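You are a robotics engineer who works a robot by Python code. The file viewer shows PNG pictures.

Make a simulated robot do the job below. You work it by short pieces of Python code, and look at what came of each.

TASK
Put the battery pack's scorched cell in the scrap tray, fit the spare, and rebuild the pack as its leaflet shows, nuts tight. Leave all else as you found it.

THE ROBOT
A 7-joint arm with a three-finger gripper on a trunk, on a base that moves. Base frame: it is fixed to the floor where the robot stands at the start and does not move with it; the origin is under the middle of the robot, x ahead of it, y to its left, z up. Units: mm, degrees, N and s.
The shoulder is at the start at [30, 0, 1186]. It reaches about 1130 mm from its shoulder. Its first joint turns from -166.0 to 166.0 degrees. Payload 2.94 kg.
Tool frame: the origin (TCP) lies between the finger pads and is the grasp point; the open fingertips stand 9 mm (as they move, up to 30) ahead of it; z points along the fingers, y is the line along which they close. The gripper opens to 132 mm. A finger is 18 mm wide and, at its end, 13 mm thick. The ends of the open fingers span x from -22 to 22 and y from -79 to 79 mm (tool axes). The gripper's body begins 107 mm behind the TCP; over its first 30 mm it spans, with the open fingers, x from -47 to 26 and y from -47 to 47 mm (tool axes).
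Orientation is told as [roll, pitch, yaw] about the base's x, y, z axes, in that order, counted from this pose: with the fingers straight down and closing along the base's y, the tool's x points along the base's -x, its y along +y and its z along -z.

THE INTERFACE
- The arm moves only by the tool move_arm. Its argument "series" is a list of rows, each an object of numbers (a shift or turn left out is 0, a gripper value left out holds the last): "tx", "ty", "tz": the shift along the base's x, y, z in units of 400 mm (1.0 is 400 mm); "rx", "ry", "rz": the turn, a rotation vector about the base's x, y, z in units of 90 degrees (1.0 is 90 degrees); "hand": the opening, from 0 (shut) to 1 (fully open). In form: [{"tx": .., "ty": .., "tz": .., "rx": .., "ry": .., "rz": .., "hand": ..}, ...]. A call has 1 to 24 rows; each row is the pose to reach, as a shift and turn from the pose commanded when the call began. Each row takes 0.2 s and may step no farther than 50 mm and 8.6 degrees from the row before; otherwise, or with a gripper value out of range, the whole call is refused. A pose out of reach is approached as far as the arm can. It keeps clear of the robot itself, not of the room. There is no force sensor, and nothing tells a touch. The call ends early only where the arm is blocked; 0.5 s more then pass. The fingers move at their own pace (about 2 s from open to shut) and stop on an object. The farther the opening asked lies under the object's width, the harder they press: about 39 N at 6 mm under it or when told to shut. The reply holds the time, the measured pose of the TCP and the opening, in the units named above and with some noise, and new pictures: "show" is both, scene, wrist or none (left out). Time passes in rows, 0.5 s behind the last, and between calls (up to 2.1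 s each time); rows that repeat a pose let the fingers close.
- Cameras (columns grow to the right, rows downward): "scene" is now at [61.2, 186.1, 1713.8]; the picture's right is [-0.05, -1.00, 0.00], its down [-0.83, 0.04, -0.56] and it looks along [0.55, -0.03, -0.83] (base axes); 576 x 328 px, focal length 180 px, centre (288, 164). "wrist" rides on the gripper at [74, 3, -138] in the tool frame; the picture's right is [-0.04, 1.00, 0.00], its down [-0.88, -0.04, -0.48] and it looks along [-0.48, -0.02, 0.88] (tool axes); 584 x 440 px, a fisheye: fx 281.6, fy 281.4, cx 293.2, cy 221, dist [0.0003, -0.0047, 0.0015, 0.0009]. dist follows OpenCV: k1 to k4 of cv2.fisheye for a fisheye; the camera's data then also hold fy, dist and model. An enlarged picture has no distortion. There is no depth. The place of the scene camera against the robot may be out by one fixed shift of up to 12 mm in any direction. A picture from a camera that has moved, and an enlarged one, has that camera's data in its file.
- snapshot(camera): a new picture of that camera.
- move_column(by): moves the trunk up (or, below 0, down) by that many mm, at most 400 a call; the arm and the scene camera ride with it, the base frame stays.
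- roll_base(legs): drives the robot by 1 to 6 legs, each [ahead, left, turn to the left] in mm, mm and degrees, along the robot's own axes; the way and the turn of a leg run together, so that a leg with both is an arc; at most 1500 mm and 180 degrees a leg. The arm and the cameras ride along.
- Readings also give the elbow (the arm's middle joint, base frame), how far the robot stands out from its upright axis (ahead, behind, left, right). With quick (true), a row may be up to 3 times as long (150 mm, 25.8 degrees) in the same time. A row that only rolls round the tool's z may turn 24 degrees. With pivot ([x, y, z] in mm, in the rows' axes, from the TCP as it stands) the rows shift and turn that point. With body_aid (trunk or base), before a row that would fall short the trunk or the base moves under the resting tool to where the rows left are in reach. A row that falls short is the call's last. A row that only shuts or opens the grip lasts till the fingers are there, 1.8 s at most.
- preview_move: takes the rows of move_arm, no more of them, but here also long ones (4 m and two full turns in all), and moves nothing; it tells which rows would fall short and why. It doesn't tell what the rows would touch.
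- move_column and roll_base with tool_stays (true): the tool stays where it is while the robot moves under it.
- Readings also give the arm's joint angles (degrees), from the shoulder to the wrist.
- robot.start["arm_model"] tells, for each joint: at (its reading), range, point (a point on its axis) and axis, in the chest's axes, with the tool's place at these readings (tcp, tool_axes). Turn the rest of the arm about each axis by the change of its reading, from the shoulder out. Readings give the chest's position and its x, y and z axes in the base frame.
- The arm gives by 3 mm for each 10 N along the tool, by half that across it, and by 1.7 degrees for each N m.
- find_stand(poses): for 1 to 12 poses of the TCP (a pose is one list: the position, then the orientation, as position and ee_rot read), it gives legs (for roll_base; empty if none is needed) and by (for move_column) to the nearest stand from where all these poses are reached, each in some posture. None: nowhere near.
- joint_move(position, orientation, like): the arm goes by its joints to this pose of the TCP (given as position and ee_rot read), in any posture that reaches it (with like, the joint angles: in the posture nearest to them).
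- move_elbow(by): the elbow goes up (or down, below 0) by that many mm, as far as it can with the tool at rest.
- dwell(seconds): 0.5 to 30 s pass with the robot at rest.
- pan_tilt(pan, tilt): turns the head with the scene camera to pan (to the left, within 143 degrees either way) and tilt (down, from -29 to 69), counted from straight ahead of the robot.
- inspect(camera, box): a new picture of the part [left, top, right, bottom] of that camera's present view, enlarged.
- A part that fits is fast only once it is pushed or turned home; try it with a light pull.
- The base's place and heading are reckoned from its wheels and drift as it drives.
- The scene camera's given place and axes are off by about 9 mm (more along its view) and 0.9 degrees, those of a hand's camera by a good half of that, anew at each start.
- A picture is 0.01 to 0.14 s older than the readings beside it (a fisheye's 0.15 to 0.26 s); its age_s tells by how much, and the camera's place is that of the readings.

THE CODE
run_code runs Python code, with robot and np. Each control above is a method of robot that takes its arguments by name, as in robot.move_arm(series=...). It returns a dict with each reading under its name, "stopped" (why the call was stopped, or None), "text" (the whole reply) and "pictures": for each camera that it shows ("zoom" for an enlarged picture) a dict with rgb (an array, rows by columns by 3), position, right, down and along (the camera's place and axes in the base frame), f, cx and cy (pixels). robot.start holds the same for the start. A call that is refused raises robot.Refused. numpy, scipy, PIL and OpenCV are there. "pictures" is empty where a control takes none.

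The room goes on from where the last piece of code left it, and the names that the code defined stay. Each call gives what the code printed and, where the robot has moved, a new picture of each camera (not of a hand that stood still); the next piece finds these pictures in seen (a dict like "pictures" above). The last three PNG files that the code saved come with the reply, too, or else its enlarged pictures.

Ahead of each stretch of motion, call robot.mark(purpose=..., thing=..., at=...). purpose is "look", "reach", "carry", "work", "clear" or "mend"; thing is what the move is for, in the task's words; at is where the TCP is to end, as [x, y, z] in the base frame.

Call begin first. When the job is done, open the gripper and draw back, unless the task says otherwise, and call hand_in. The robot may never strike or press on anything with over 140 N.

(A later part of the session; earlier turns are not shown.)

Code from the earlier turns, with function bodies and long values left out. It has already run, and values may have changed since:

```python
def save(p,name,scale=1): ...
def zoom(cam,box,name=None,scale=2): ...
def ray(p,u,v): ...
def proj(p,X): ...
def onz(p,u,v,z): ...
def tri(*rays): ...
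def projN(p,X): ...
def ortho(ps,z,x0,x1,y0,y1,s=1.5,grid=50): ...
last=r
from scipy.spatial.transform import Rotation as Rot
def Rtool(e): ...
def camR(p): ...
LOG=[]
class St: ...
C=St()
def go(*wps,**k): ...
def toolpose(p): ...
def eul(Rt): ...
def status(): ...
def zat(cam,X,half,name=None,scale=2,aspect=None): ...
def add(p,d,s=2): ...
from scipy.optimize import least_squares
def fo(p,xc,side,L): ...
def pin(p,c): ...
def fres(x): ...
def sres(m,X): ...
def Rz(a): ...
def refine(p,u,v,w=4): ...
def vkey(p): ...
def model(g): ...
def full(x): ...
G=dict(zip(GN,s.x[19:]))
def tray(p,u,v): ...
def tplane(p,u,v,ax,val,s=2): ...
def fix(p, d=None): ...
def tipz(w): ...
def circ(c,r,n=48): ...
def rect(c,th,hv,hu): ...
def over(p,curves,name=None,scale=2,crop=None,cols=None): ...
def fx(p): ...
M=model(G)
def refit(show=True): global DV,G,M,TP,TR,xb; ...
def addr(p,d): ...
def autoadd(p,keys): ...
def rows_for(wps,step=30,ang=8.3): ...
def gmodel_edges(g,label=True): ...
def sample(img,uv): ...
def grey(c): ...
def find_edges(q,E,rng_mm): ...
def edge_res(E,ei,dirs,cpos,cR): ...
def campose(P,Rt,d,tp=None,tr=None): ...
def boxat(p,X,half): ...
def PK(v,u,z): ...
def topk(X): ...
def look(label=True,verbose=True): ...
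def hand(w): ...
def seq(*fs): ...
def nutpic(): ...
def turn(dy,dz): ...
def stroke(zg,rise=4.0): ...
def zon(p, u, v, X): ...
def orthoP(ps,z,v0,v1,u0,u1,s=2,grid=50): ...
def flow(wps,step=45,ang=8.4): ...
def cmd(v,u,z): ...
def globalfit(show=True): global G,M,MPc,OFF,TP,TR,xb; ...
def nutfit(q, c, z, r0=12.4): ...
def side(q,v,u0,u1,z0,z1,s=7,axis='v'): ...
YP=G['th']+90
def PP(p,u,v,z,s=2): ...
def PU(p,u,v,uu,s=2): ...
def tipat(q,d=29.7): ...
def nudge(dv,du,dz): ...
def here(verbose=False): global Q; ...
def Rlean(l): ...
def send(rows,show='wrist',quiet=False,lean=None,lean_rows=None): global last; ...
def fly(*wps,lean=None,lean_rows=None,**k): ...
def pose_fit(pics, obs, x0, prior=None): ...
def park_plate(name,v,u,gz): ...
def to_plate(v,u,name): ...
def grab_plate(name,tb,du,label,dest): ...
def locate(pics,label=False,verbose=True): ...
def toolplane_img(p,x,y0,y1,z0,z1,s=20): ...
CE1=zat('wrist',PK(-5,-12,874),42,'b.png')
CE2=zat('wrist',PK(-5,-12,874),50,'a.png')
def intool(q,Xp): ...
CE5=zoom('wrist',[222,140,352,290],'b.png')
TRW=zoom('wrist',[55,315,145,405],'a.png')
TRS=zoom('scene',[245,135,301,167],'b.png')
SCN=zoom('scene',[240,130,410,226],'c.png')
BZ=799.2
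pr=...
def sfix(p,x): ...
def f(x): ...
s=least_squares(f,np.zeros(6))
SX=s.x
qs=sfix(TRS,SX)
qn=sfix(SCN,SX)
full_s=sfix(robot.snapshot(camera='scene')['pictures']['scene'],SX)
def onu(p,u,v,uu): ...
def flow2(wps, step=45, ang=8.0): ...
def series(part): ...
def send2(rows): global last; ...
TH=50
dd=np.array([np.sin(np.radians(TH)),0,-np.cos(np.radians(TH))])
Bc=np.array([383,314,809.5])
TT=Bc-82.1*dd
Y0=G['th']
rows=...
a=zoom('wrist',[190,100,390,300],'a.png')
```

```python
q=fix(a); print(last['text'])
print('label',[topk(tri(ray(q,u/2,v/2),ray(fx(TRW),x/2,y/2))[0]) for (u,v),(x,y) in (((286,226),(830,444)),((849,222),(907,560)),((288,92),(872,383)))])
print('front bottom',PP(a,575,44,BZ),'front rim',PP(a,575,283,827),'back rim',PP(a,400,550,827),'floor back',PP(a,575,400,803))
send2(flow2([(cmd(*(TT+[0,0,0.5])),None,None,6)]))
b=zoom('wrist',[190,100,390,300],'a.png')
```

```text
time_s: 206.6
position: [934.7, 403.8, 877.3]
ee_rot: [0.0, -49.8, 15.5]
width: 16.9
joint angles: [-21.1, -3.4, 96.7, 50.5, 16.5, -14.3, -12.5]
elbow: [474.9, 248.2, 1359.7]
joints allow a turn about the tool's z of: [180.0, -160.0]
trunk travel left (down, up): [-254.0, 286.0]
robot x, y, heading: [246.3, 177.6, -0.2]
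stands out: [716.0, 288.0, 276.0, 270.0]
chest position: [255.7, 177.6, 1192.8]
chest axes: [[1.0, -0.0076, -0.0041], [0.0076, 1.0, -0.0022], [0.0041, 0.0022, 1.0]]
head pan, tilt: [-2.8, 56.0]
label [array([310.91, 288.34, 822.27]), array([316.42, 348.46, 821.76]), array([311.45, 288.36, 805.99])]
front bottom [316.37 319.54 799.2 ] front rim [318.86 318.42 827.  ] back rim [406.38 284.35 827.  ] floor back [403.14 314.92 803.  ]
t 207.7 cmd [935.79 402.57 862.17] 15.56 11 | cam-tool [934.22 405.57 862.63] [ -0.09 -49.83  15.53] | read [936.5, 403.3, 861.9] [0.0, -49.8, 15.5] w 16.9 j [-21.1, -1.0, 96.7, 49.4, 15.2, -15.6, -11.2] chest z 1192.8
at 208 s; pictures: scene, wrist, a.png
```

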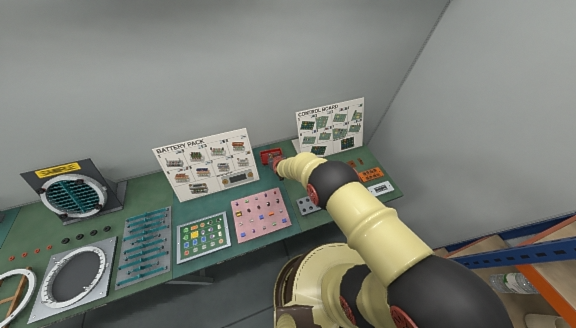

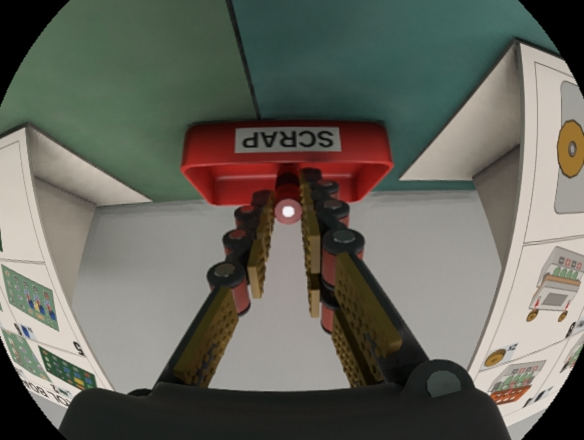

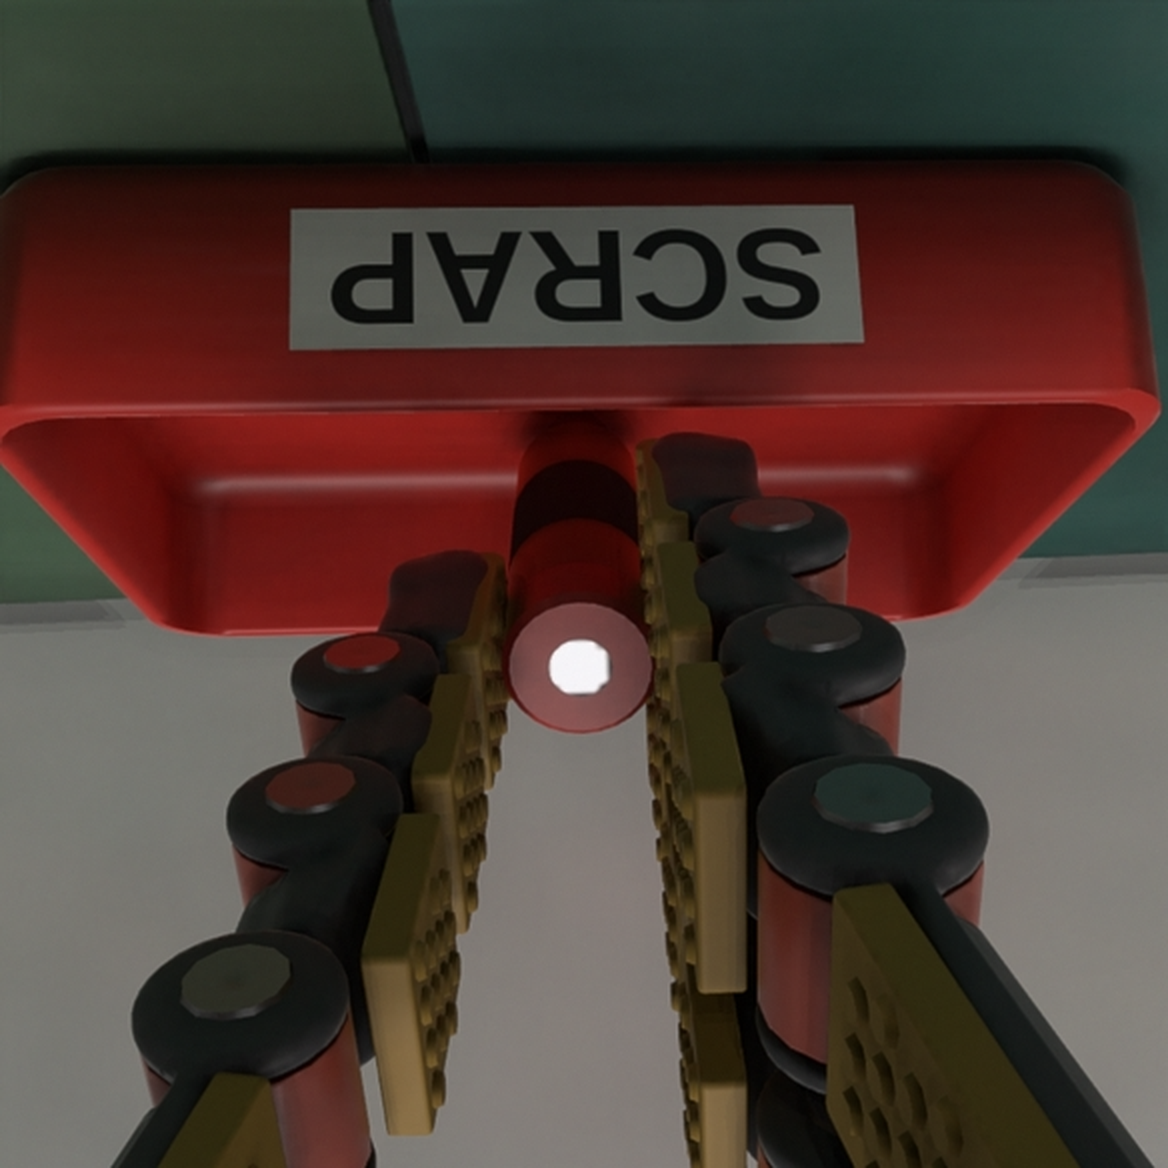

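```python
robot.mark(purpose='clear',thing='scorched cell',at=list(PK(290,314,910)))
send2([(C.p.copy(),C.yaw,34,C.lean.copy())]); zoom('wrist',[190,100,390,300],'b.png')
sp=topk(M['spare']); print(sp)
robot.mark(purpose='reach',thing='spare cell',at=list(PK(sp[0],sp[1],883.5)))
rows=flow2([(cmd(TT[0]-25,TT[1],TT[2]+45),None,None,26),(cmd(130,240,955),Y0+55,None,None,(20,0)),(cmd(sp[0]+10,sp[1]+5,935),YP,None,None,(0,0)),(cmd(sp[0],sp[1],903),None,None,14)],step=47)
print(len(rows)); send2(rows); C.lean=np.zeros(2)
k=here(); SP0=zat('wrist',PK(*sp),50,'a.png'); zoom('scene',[245,135,301,167],'c.png')
```

```text
t 208.7 cmd [935.79 402.57 862.17] 15.56 34 | cam-tool [934.2  405.63 862.68] [ -0.15 -49.77  15.58] | read [936.6, 403.4, 862.0] [-0.1, -49.8, 15.5] w 33.9 j [-21.2, -0.9, 96.5, 49.4, 15.4, -15.5, -11.4] chest z 1192.8
[ 22.03 182.63 866.43]
20
t 213.0 cmd [683.87 196.06 902.4 ] 105.56 34 | cam-tool [683.64 197.47 904.65] [  0.1   -0.19 105.59] | read [685.2, 197.7, 904.2] [0.1, -0.2, 105.5] w 33.3 j [-3.3, -10.4, 63.4, 97.6, 0.4, 29.3, -102.9] chest z 1191.0
at v,u,z [ 22.52 183.09 905.3 ] yaw-pack 0.04 lean(v,u) deg [-0.09  0.25] P-cmd [0.35 0.58 2.9 ] w 33.3
at 213 s; pictures: scene, wrist, b.png, a.png, c.png
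```

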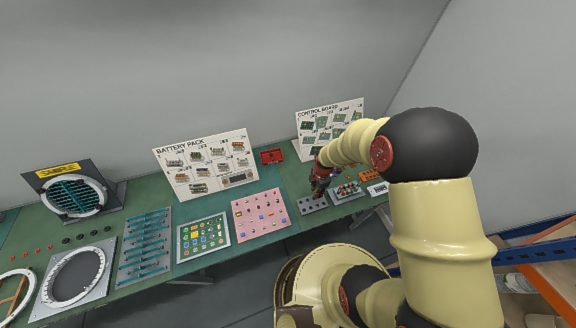

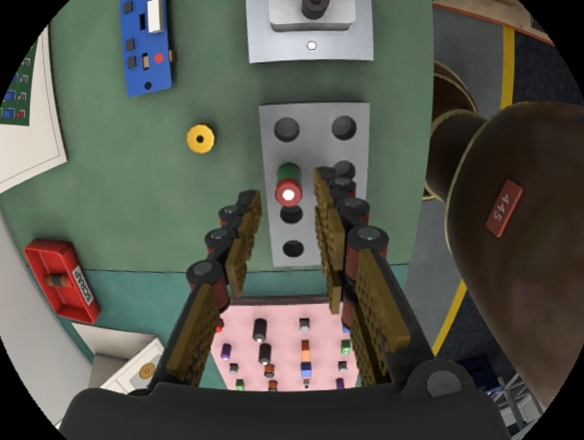

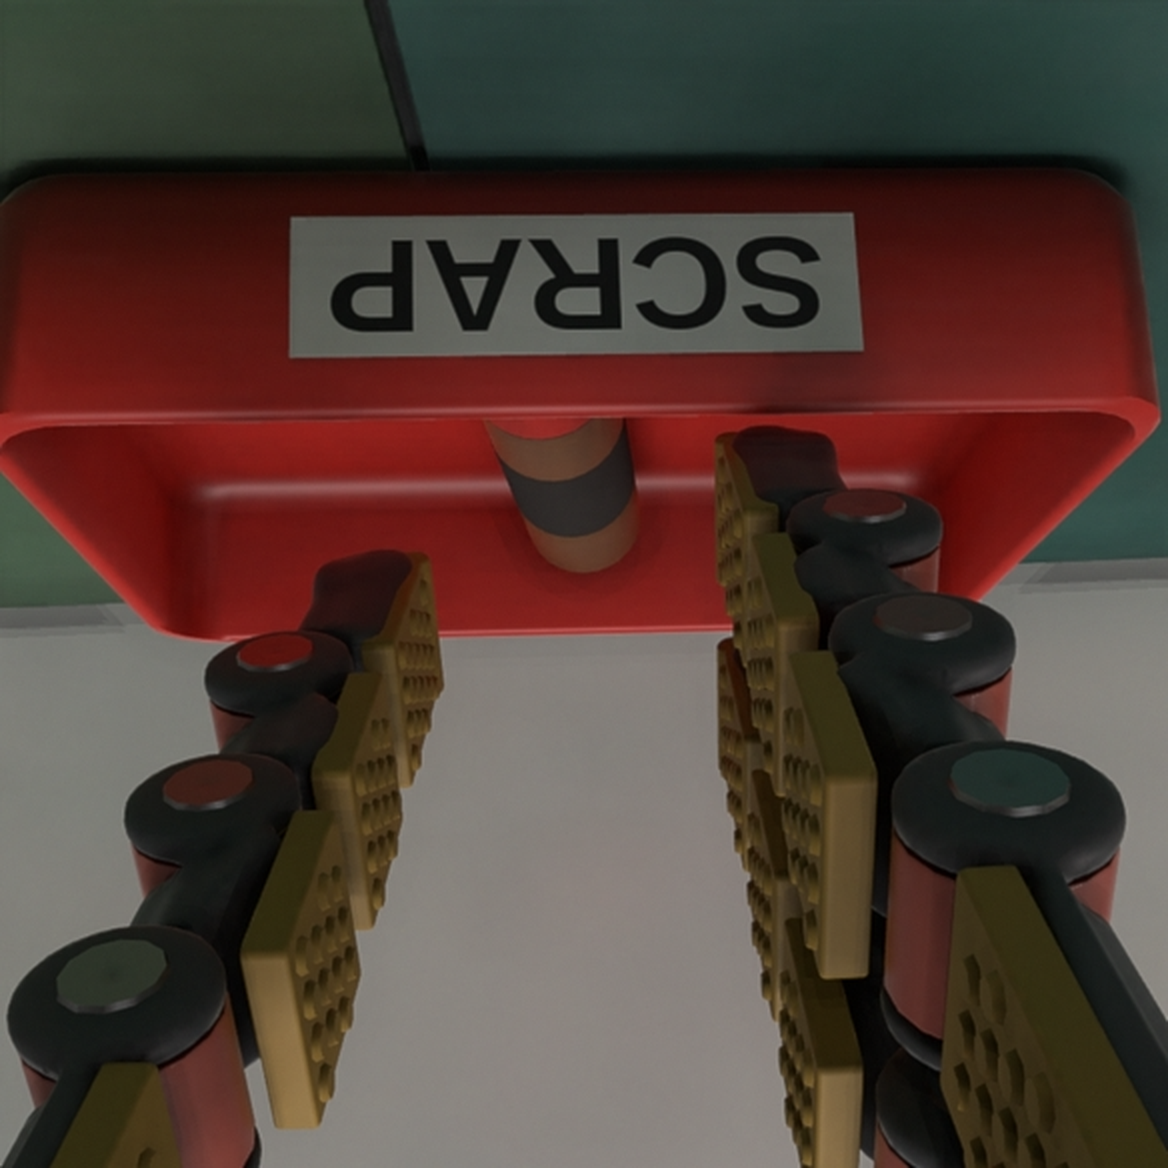

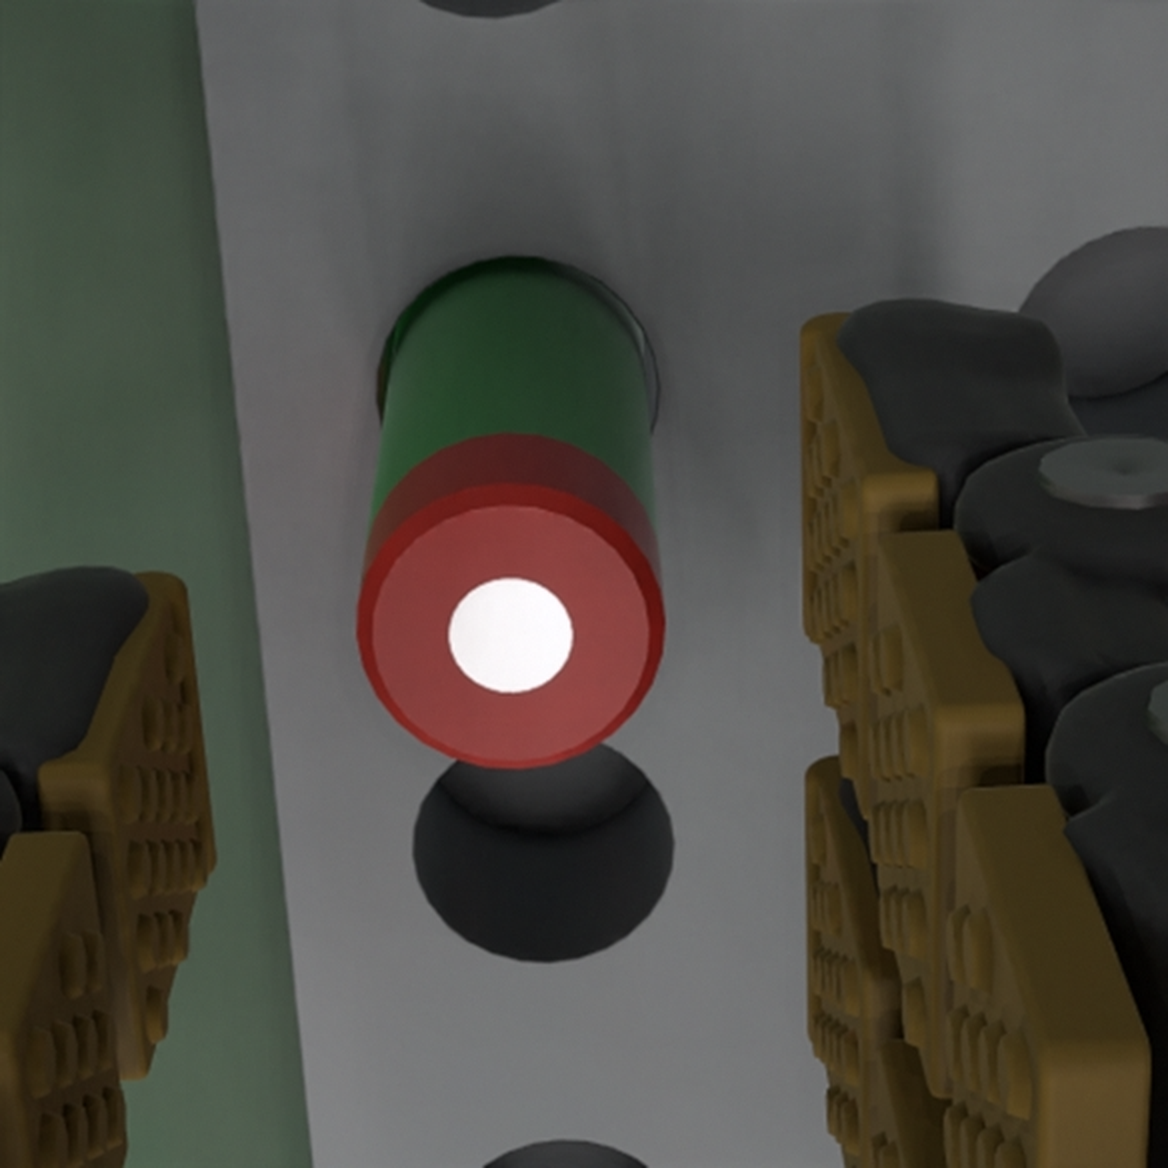

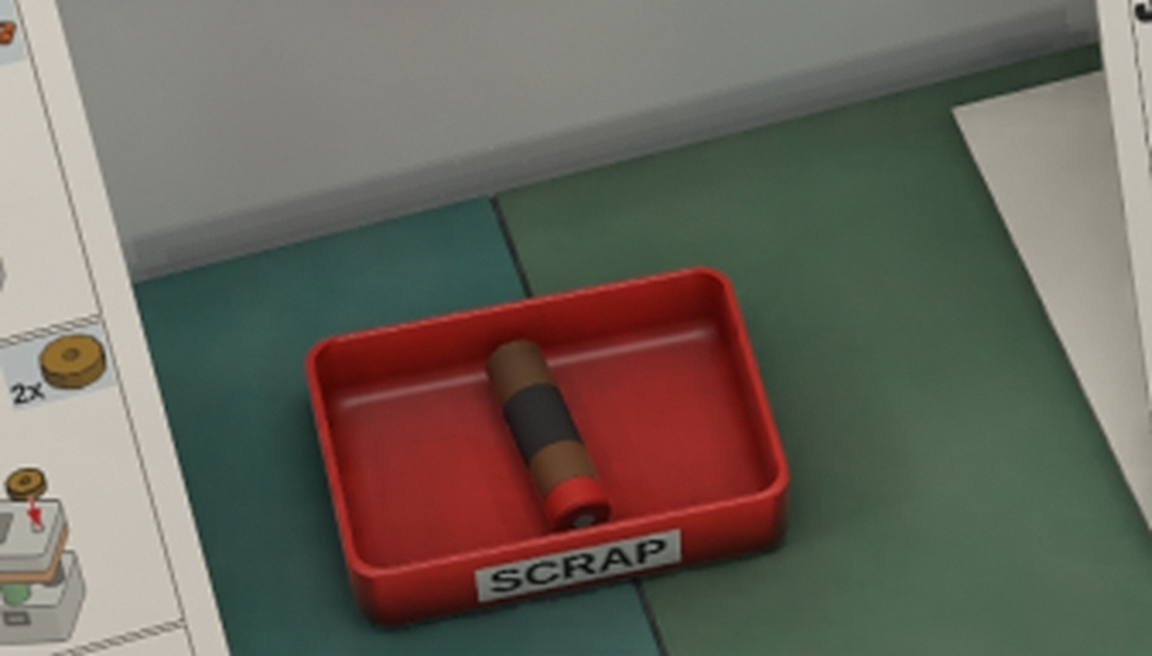

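```python
X=PP(SP0,511,635,866.4); print(X,intool(Q,X),'hole',PP(SP0,519,386,G['rz']))
k=topk(Q['P'])
fly((nudge(X[0]+0.45-k[0],X[1]-k[1],-4),None,26),(nudge(X[0]+0.45-k[0],X[1]-k[1],886.6-k[2]),None,None,7))
send(hand(11),quiet=True); k=here(); SPG=k.copy(); s1=zoom('wrist',[242,150,332,240])
robot.mark(purpose='carry',thing='spare cell',at=list(PK(-15.6,-12.5,894)))
OFF=np.array([-0.3,0.3,1.3])
fly((nudge(0,0,26),None,None,9),(nudge(0,0,95),None,None,35),(cmd(-15.6,60,995),None,None),(cmd(-15.6,-12.5,985),None,None,30),(cmd(-15.6,-12.5,966),None,None,10))
k=here(); SP1=zoom('wrist',[232,110,342,230],'a.png'); zat('scene',PK(-10,0,880),22,'c.png')
```

```text
[ 22.06 182.58 866.4 ] [ 0.68  0.39 38.89] hole [ 21.93 181.77 823.97]
t 214.3 cmd [684.   195.57 883.7 ] 105.56 26 | cam-tool [684.45 196.35 885.64] [  0.25  -0.19 105.64] | read [684.2, 195.4, 885.8] [0.2, -0.2, 105.5] w 26.3 j [-3.1, -8.4, 64.7, 96.5, 0.2, 27.2, -103.0] chest z 1191.0
   edges [23 46 25  0 83 14 45 40] rms 0.56 d [ 2.75  0.18 -2.04 -1.04  1.29  0.15]
at v,u,z [ 24.05 182.91 882.29] yaw-pack 0.21 lean(v,u) deg [-1.6  -0.63] P-cmd [ 1.75  1.3  -1.42] w 16.8
t 219.8 cmd [700.26  -2.31 964.7 ] 105.56 11 | cam-tool [697.99  -1.24 965.01] [  0.16  -0.01 105.46] | read [700.3, -1.7, 966.6] [0.1, -0.1, 105.6] w 16.8 j [22.5, -7.7, 55.6, 93.8, 0.0, 38.2, -128.5] chest z 1191.4
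at v,u,z [-15.98 -13.35 965.61] yaw-pack -0.01 lean(v,u) deg [-0.01  0.01] P-cmd [-0.44 -0.62  0.91] w 16.8
at 220 s; pictures: scene, wrist, a.png, c.png
```

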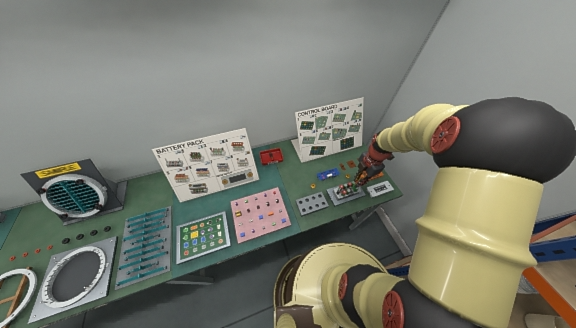

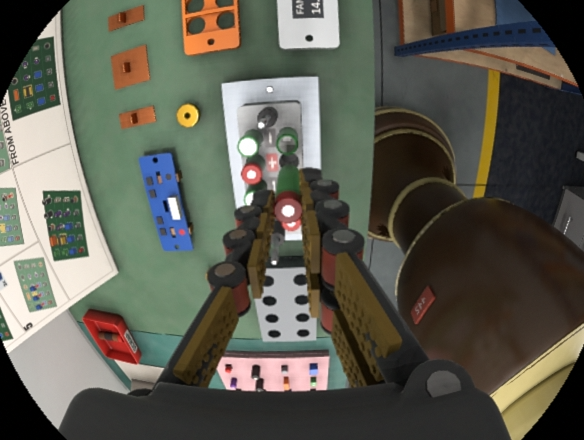

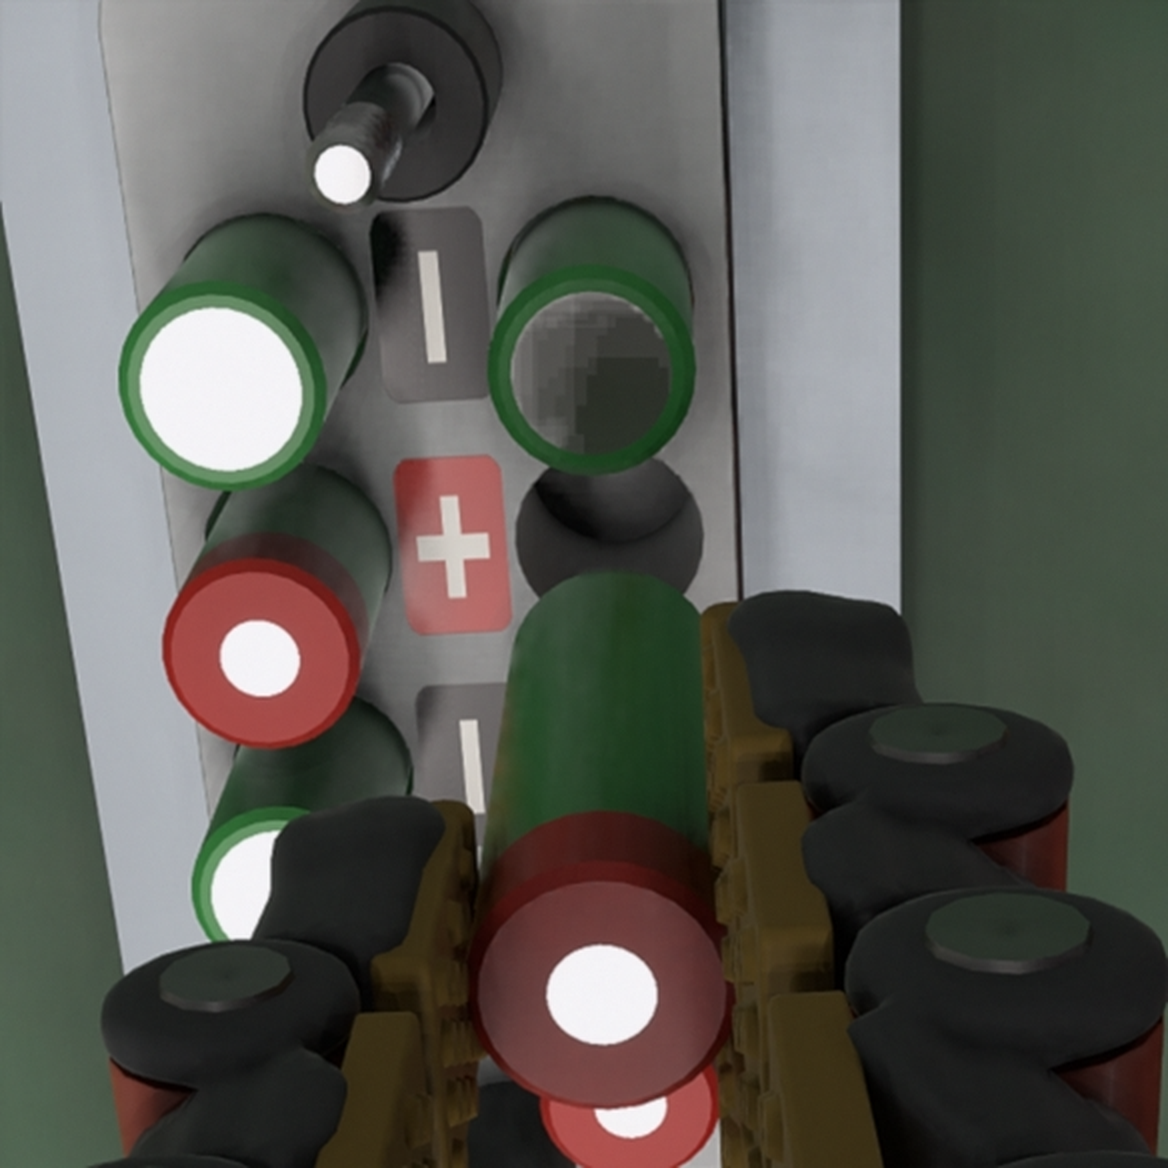

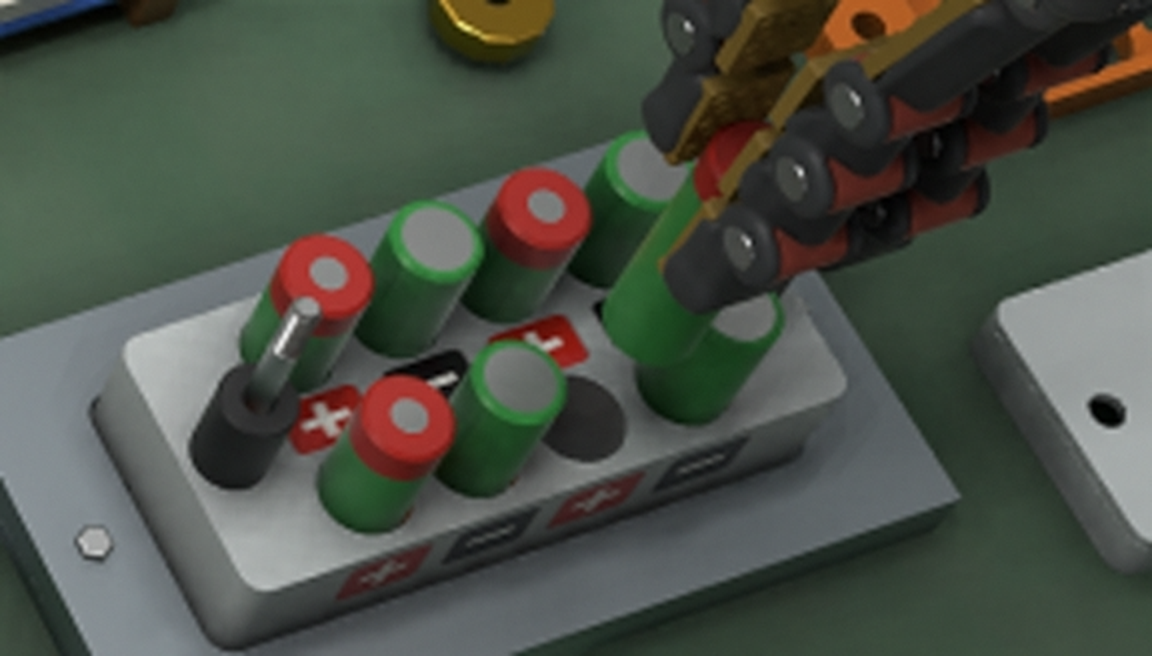

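```python
print('top',tplane(SP1,602,994,0,0.0),'scorched top',tplane(CE5,599,564,0,0.0))
zt=tplane(SP1,602,994,0,0.0)[2]
print('top width',tplane(SP1,478,990,2,zt),tplane(SP1,727,990,2,zt), 'ref',PP(SP0,373,632,866.4),PP(SP0,649,628,866.4))
print('bottom apex',tplane(SP1,612,572,2,zt+64),'left',tplane(SP1,513,655,2,zt+64),'right',tplane(SP1,702,640,2,zt+64))
for z in (842,843,844): print(z,'hole',PP(SP1,516,538,z),PP(SP1,704,534,z),'mark',PP(SP1,453,546,z),PP(CE1,468,438,z),PP(CE2,502,415,z))
print('cells',PP(SP1,592,374,874.2),PP(SP1,221,389,874.2),PP(SP1,259,658,874.2),'stud',PP(SP1,342,174,903.5))
SP2=zoom('wrist',[265,145,315,195],'a.png')
```

```text
top [-0.    0.47 16.52] scorched top [ 0.    0.56 15.48]
top width [ 0.68 -7.58 16.52] [-0.11  8.62 16.52] ref [ 30.16 182.   866.4 ] [ 13.93 182.53 866.4 ]
bottom apex [ 8.76  0.92 80.52] left [ 1.79 -8.09 80.52] right [ 2.35  8.39 80.52]
842 hole [ -6.14 -13.09 842.  ] [-25.35 -12.57 842.  ] mark [  0.36 -12.57 842.  ] [  0.09 -12.63 842.  ] [  0.04 -12.73 842.  ]
843 hole [ -6.2  -13.38 843.  ] [-25.34 -12.86 843.  ] mark [  0.27 -12.86 843.  ] [ -0.   -12.97 843.  ] [ -0.08 -13.1  843.  ]
844 hole [ -6.27 -13.66 844.  ] [-25.33 -13.15 844.  ] mark [  0.18 -13.15 844.  ] [ -0.1  -13.32 844.  ] [ -0.2  -13.46 844.  ]
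cells [-15.84 -36.46 874.2 ] [ 16.45 -36.74 874.2 ] [ 16.07 -12.33 874.2 ] stud [  0.59 -58.26 903.5 ]
at 220 s; pictures: a.png
```

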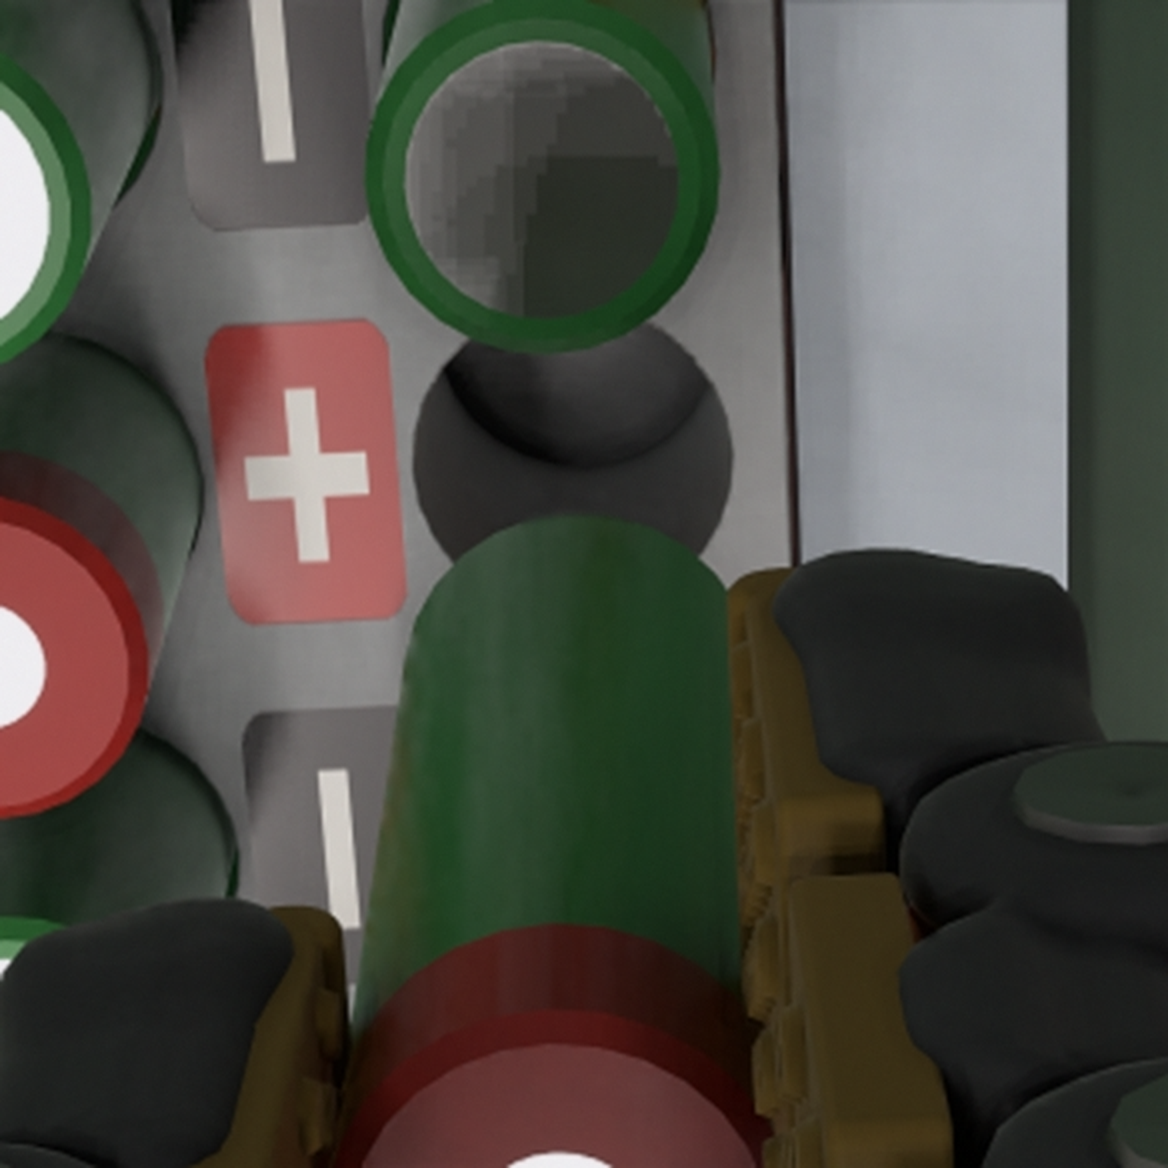

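```python
k=topk(Q['P'])
fly((nudge(0.65,0.15,-5),None,None),(nudge(0.65,0.15,927.3-k[2]),None,None,9))
k=here(); SP3=zoom('wrist',[250,140,330,220],'a.png')
def cellcur(q): 
    b=q['P']+q['Rt']@[-0.75,0.45,82.1]; return b
print('cell foot',topk(cellcur(Q)))
over(fx(SP3),[circ(cellcur(Q),9.05),circ(PK(-15.77,-12.45,841.7),9.6)],'a.png')
```

```text
t 221.1 cmd [700.84  -1.99 926.39] 105.56 11 | cam-tool [699.87  -1.68 926.52] [  0.07  -0.02 105.49] | read [700.8, -2.4, 927.9] [0.1, -0.1, 105.6] w 16.8 j [22.5, -4.4, 57.7, 92.5, 0.0, 34.0, -128.4] chest z 1191.4
at v,u,z [-15.04 -12.7  929.07] yaw-pack -0.01 lean(v,u) deg [-0.03  0.04] P-cmd [-0.29 -0.06  2.68] w 16.8
cell foot [-15.54 -11.9  846.97]
at 221 s; pictures: scene, wrist, a.png
```

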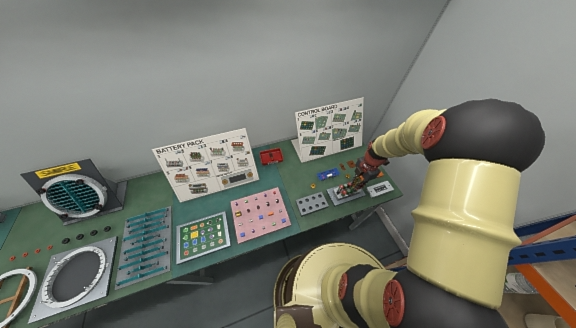

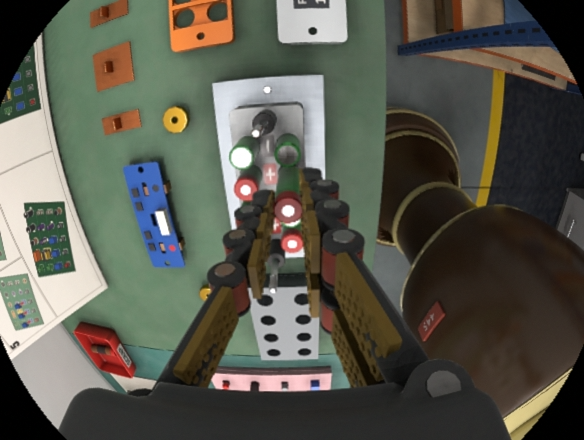

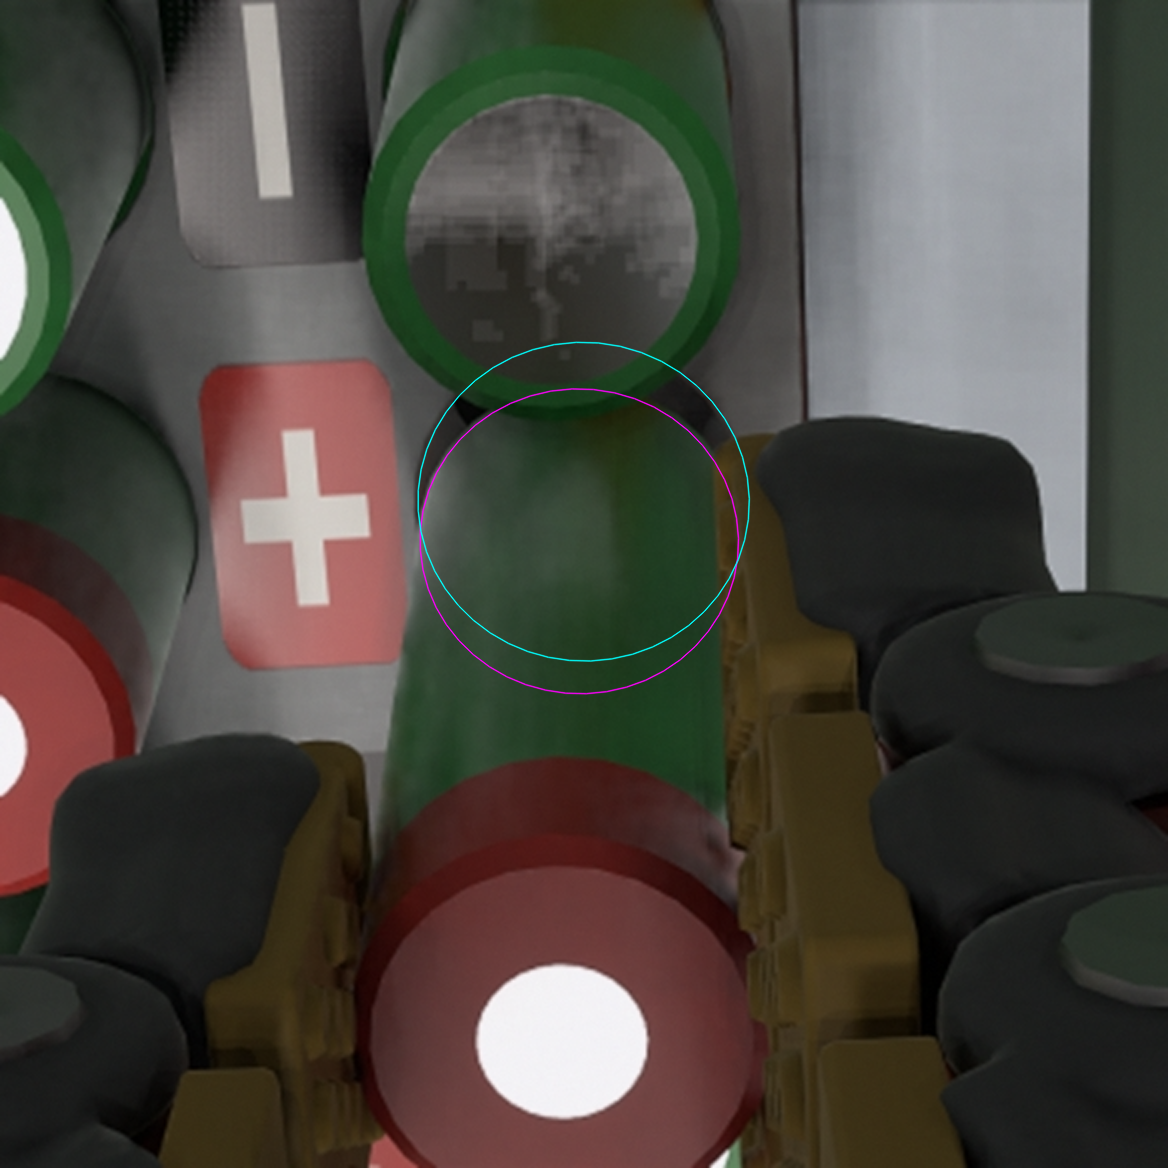

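```python
fly((nudge(-0.35,-0.5,-1.5),None,None),(nudge(-0.35,-0.5,-10),None,None,3),(nudge(-0.35,-0.5,-23.5),None,None,5))
k=here(); SP4=zoom('wrist',[232,140,342,250],'a.png')
```

```text
t 222.9 cmd [700.64  -2.56 902.89] 105.56 11 | cam-tool [699.82  -2.03 904.97] [ -0.2    0.03 105.55] | read [701.4, -2.0, 904.1] [-0.3, -0.1, 105.5] w 16.8 j [22.6, -2.5, 59.1, 91.7, 0.3, 31.3, -128.8] chest z 1191.3
at v,u,z [-14.56 -13.35 904.16] yaw-pack -0.03 lean(v,u) deg [-0.04  0.12] P-cmd [0.54 0.02 1.27] w 16.8
at 223 s; pictures: scene, wrist, a.png
```

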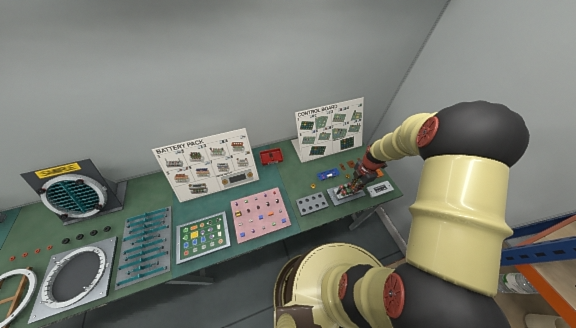

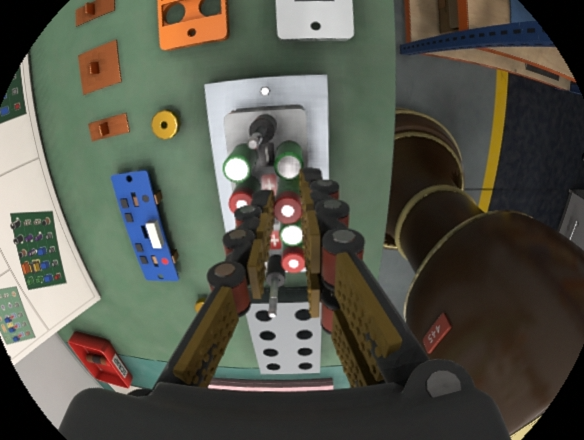

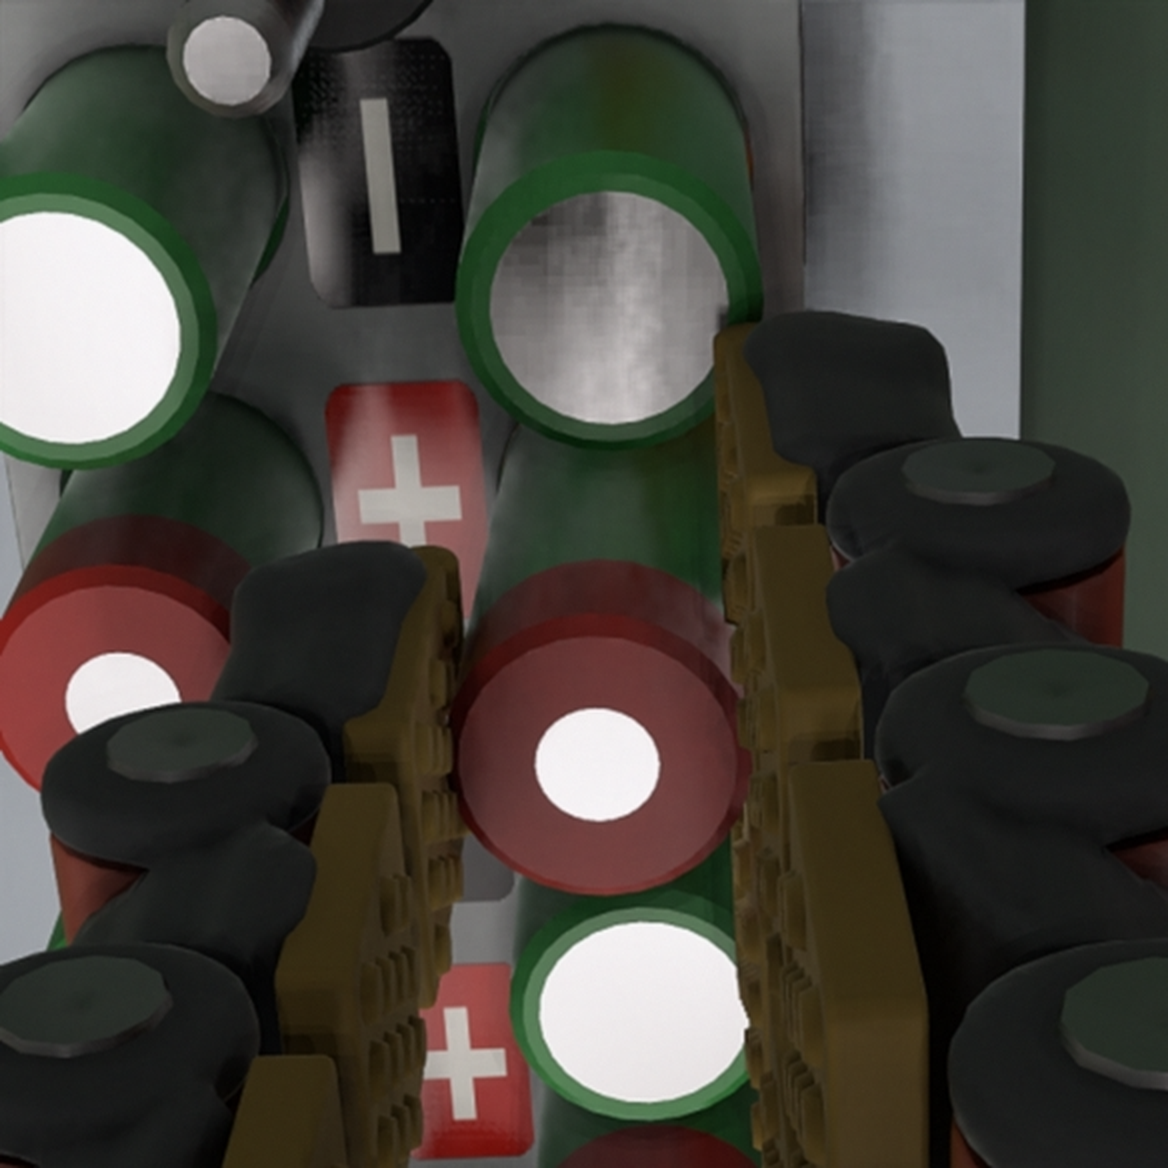

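```python
for nm,uv in (('nbR',(608,307)),('nbL',(645,1012)),('back',(123,702))):
    X=PP(SP4,*uv,874.2); print(nm,X,intool(Q,X))
fly((nudge(-1.7,0.1,0),None,None),(nudge(-1.7,0.1,-4),None,None,2),(nudge(-1.5,0.1,-13.2),None,None,3.2))
k=here(); SP5=zoom('wrist',[232,150,342,260],'a.png')
```

```text
nbR [-16.52 -36.39 874.2 ] [23.11  1.92 29.91]
nbL [-16.29  11.92 874.2 ] [-25.2    1.72  30.02]
back [ 15.31 -12.42 874.2 ] [ -0.87 -29.9   29.94]
t 224.5 cmd [699.17  -2.87 889.69] 105.56 11 | cam-tool [699.36  -1.39 903.22] [  0.28   0.76 105.42] | read [700.0, -2.3, 902.7] [0.4, 0.9, 105.4] w 16.8 j [22.2, -1.7, 59.0, 91.1, -1.5, 31.2, -126.7] chest z 1193.5
at v,u,z [-15.62 -13.21 902.79] yaw-pack -0.19 lean(v,u) deg [-0.13 -0.75] P-cmd [ 0.97  0.17 13.1 ] w 16.8
at 225 s; pictures: scene, wrist, a.png
```

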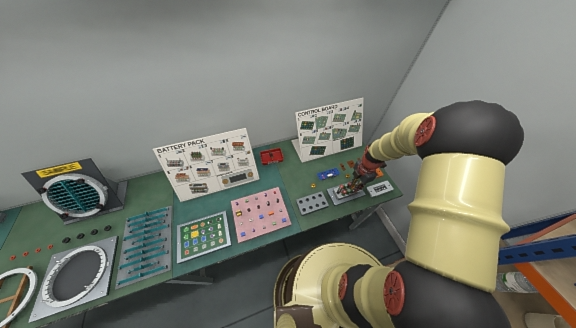

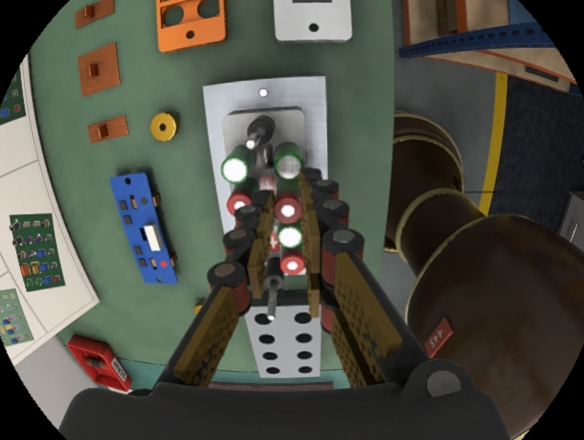

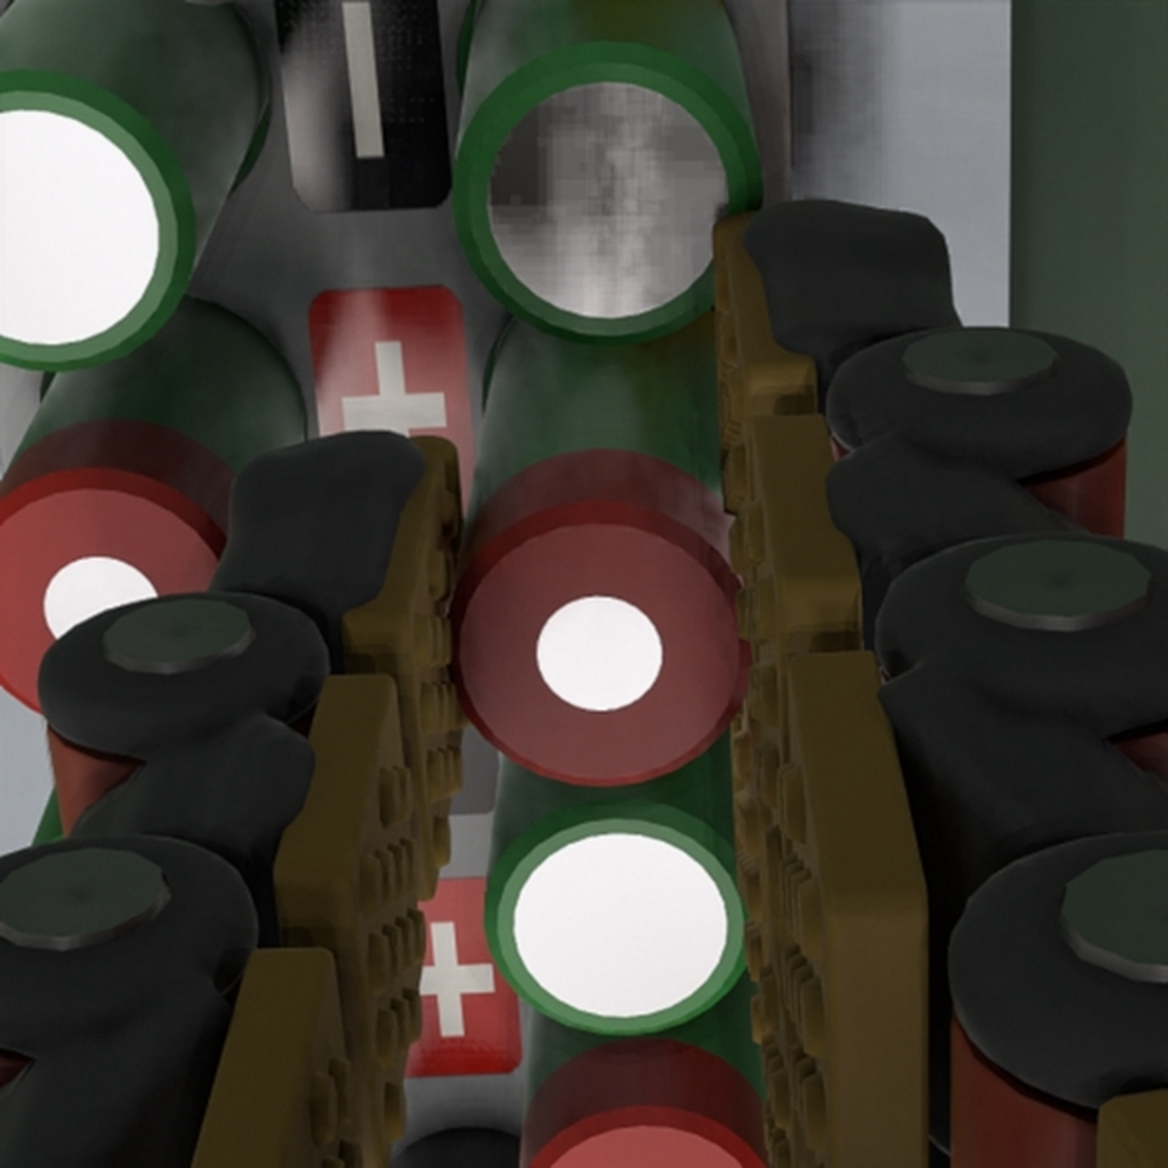

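```python
robot.mark(purpose='mend',thing='spare cell',at=list(PK(-15.6,-13,905)))
send([(nudge(0.2,0,7),C.yaw,11),(nudge(0.4,0,13),C.yaw,11),(nudge(0.4,0,13.6),C.yaw,11),(nudge(0.4,0,13.6),C.yaw,24)])
k=here(); SP6=zoom('wrist',[215,130,345,260],'a.png'); zat('scene',PK(-10,0,870),18,'c.png')
```

```text
t 226.0 cmd [699.56  -2.76 903.29] 105.56 24 | cam-tool [697.57  -1.58 903.69] [  0.28   0.08 105.62] | read [698.9, -2.8, 903.9] [0.2, 0.2, 105.5] w 23.4 j [22.5, -2.3, 58.9, 91.9, -0.4, 31.4, -128.1] chest z 1192.0
at v,u,z [-17.08 -13.2  904.11] yaw-pack -0.03 lean(v,u) deg [-0.14 -0.17] P-cmd [-0.83 -0.32  0.82] w 23.4
at 226 s; pictures: scene, wrist, a.png, c.png
```

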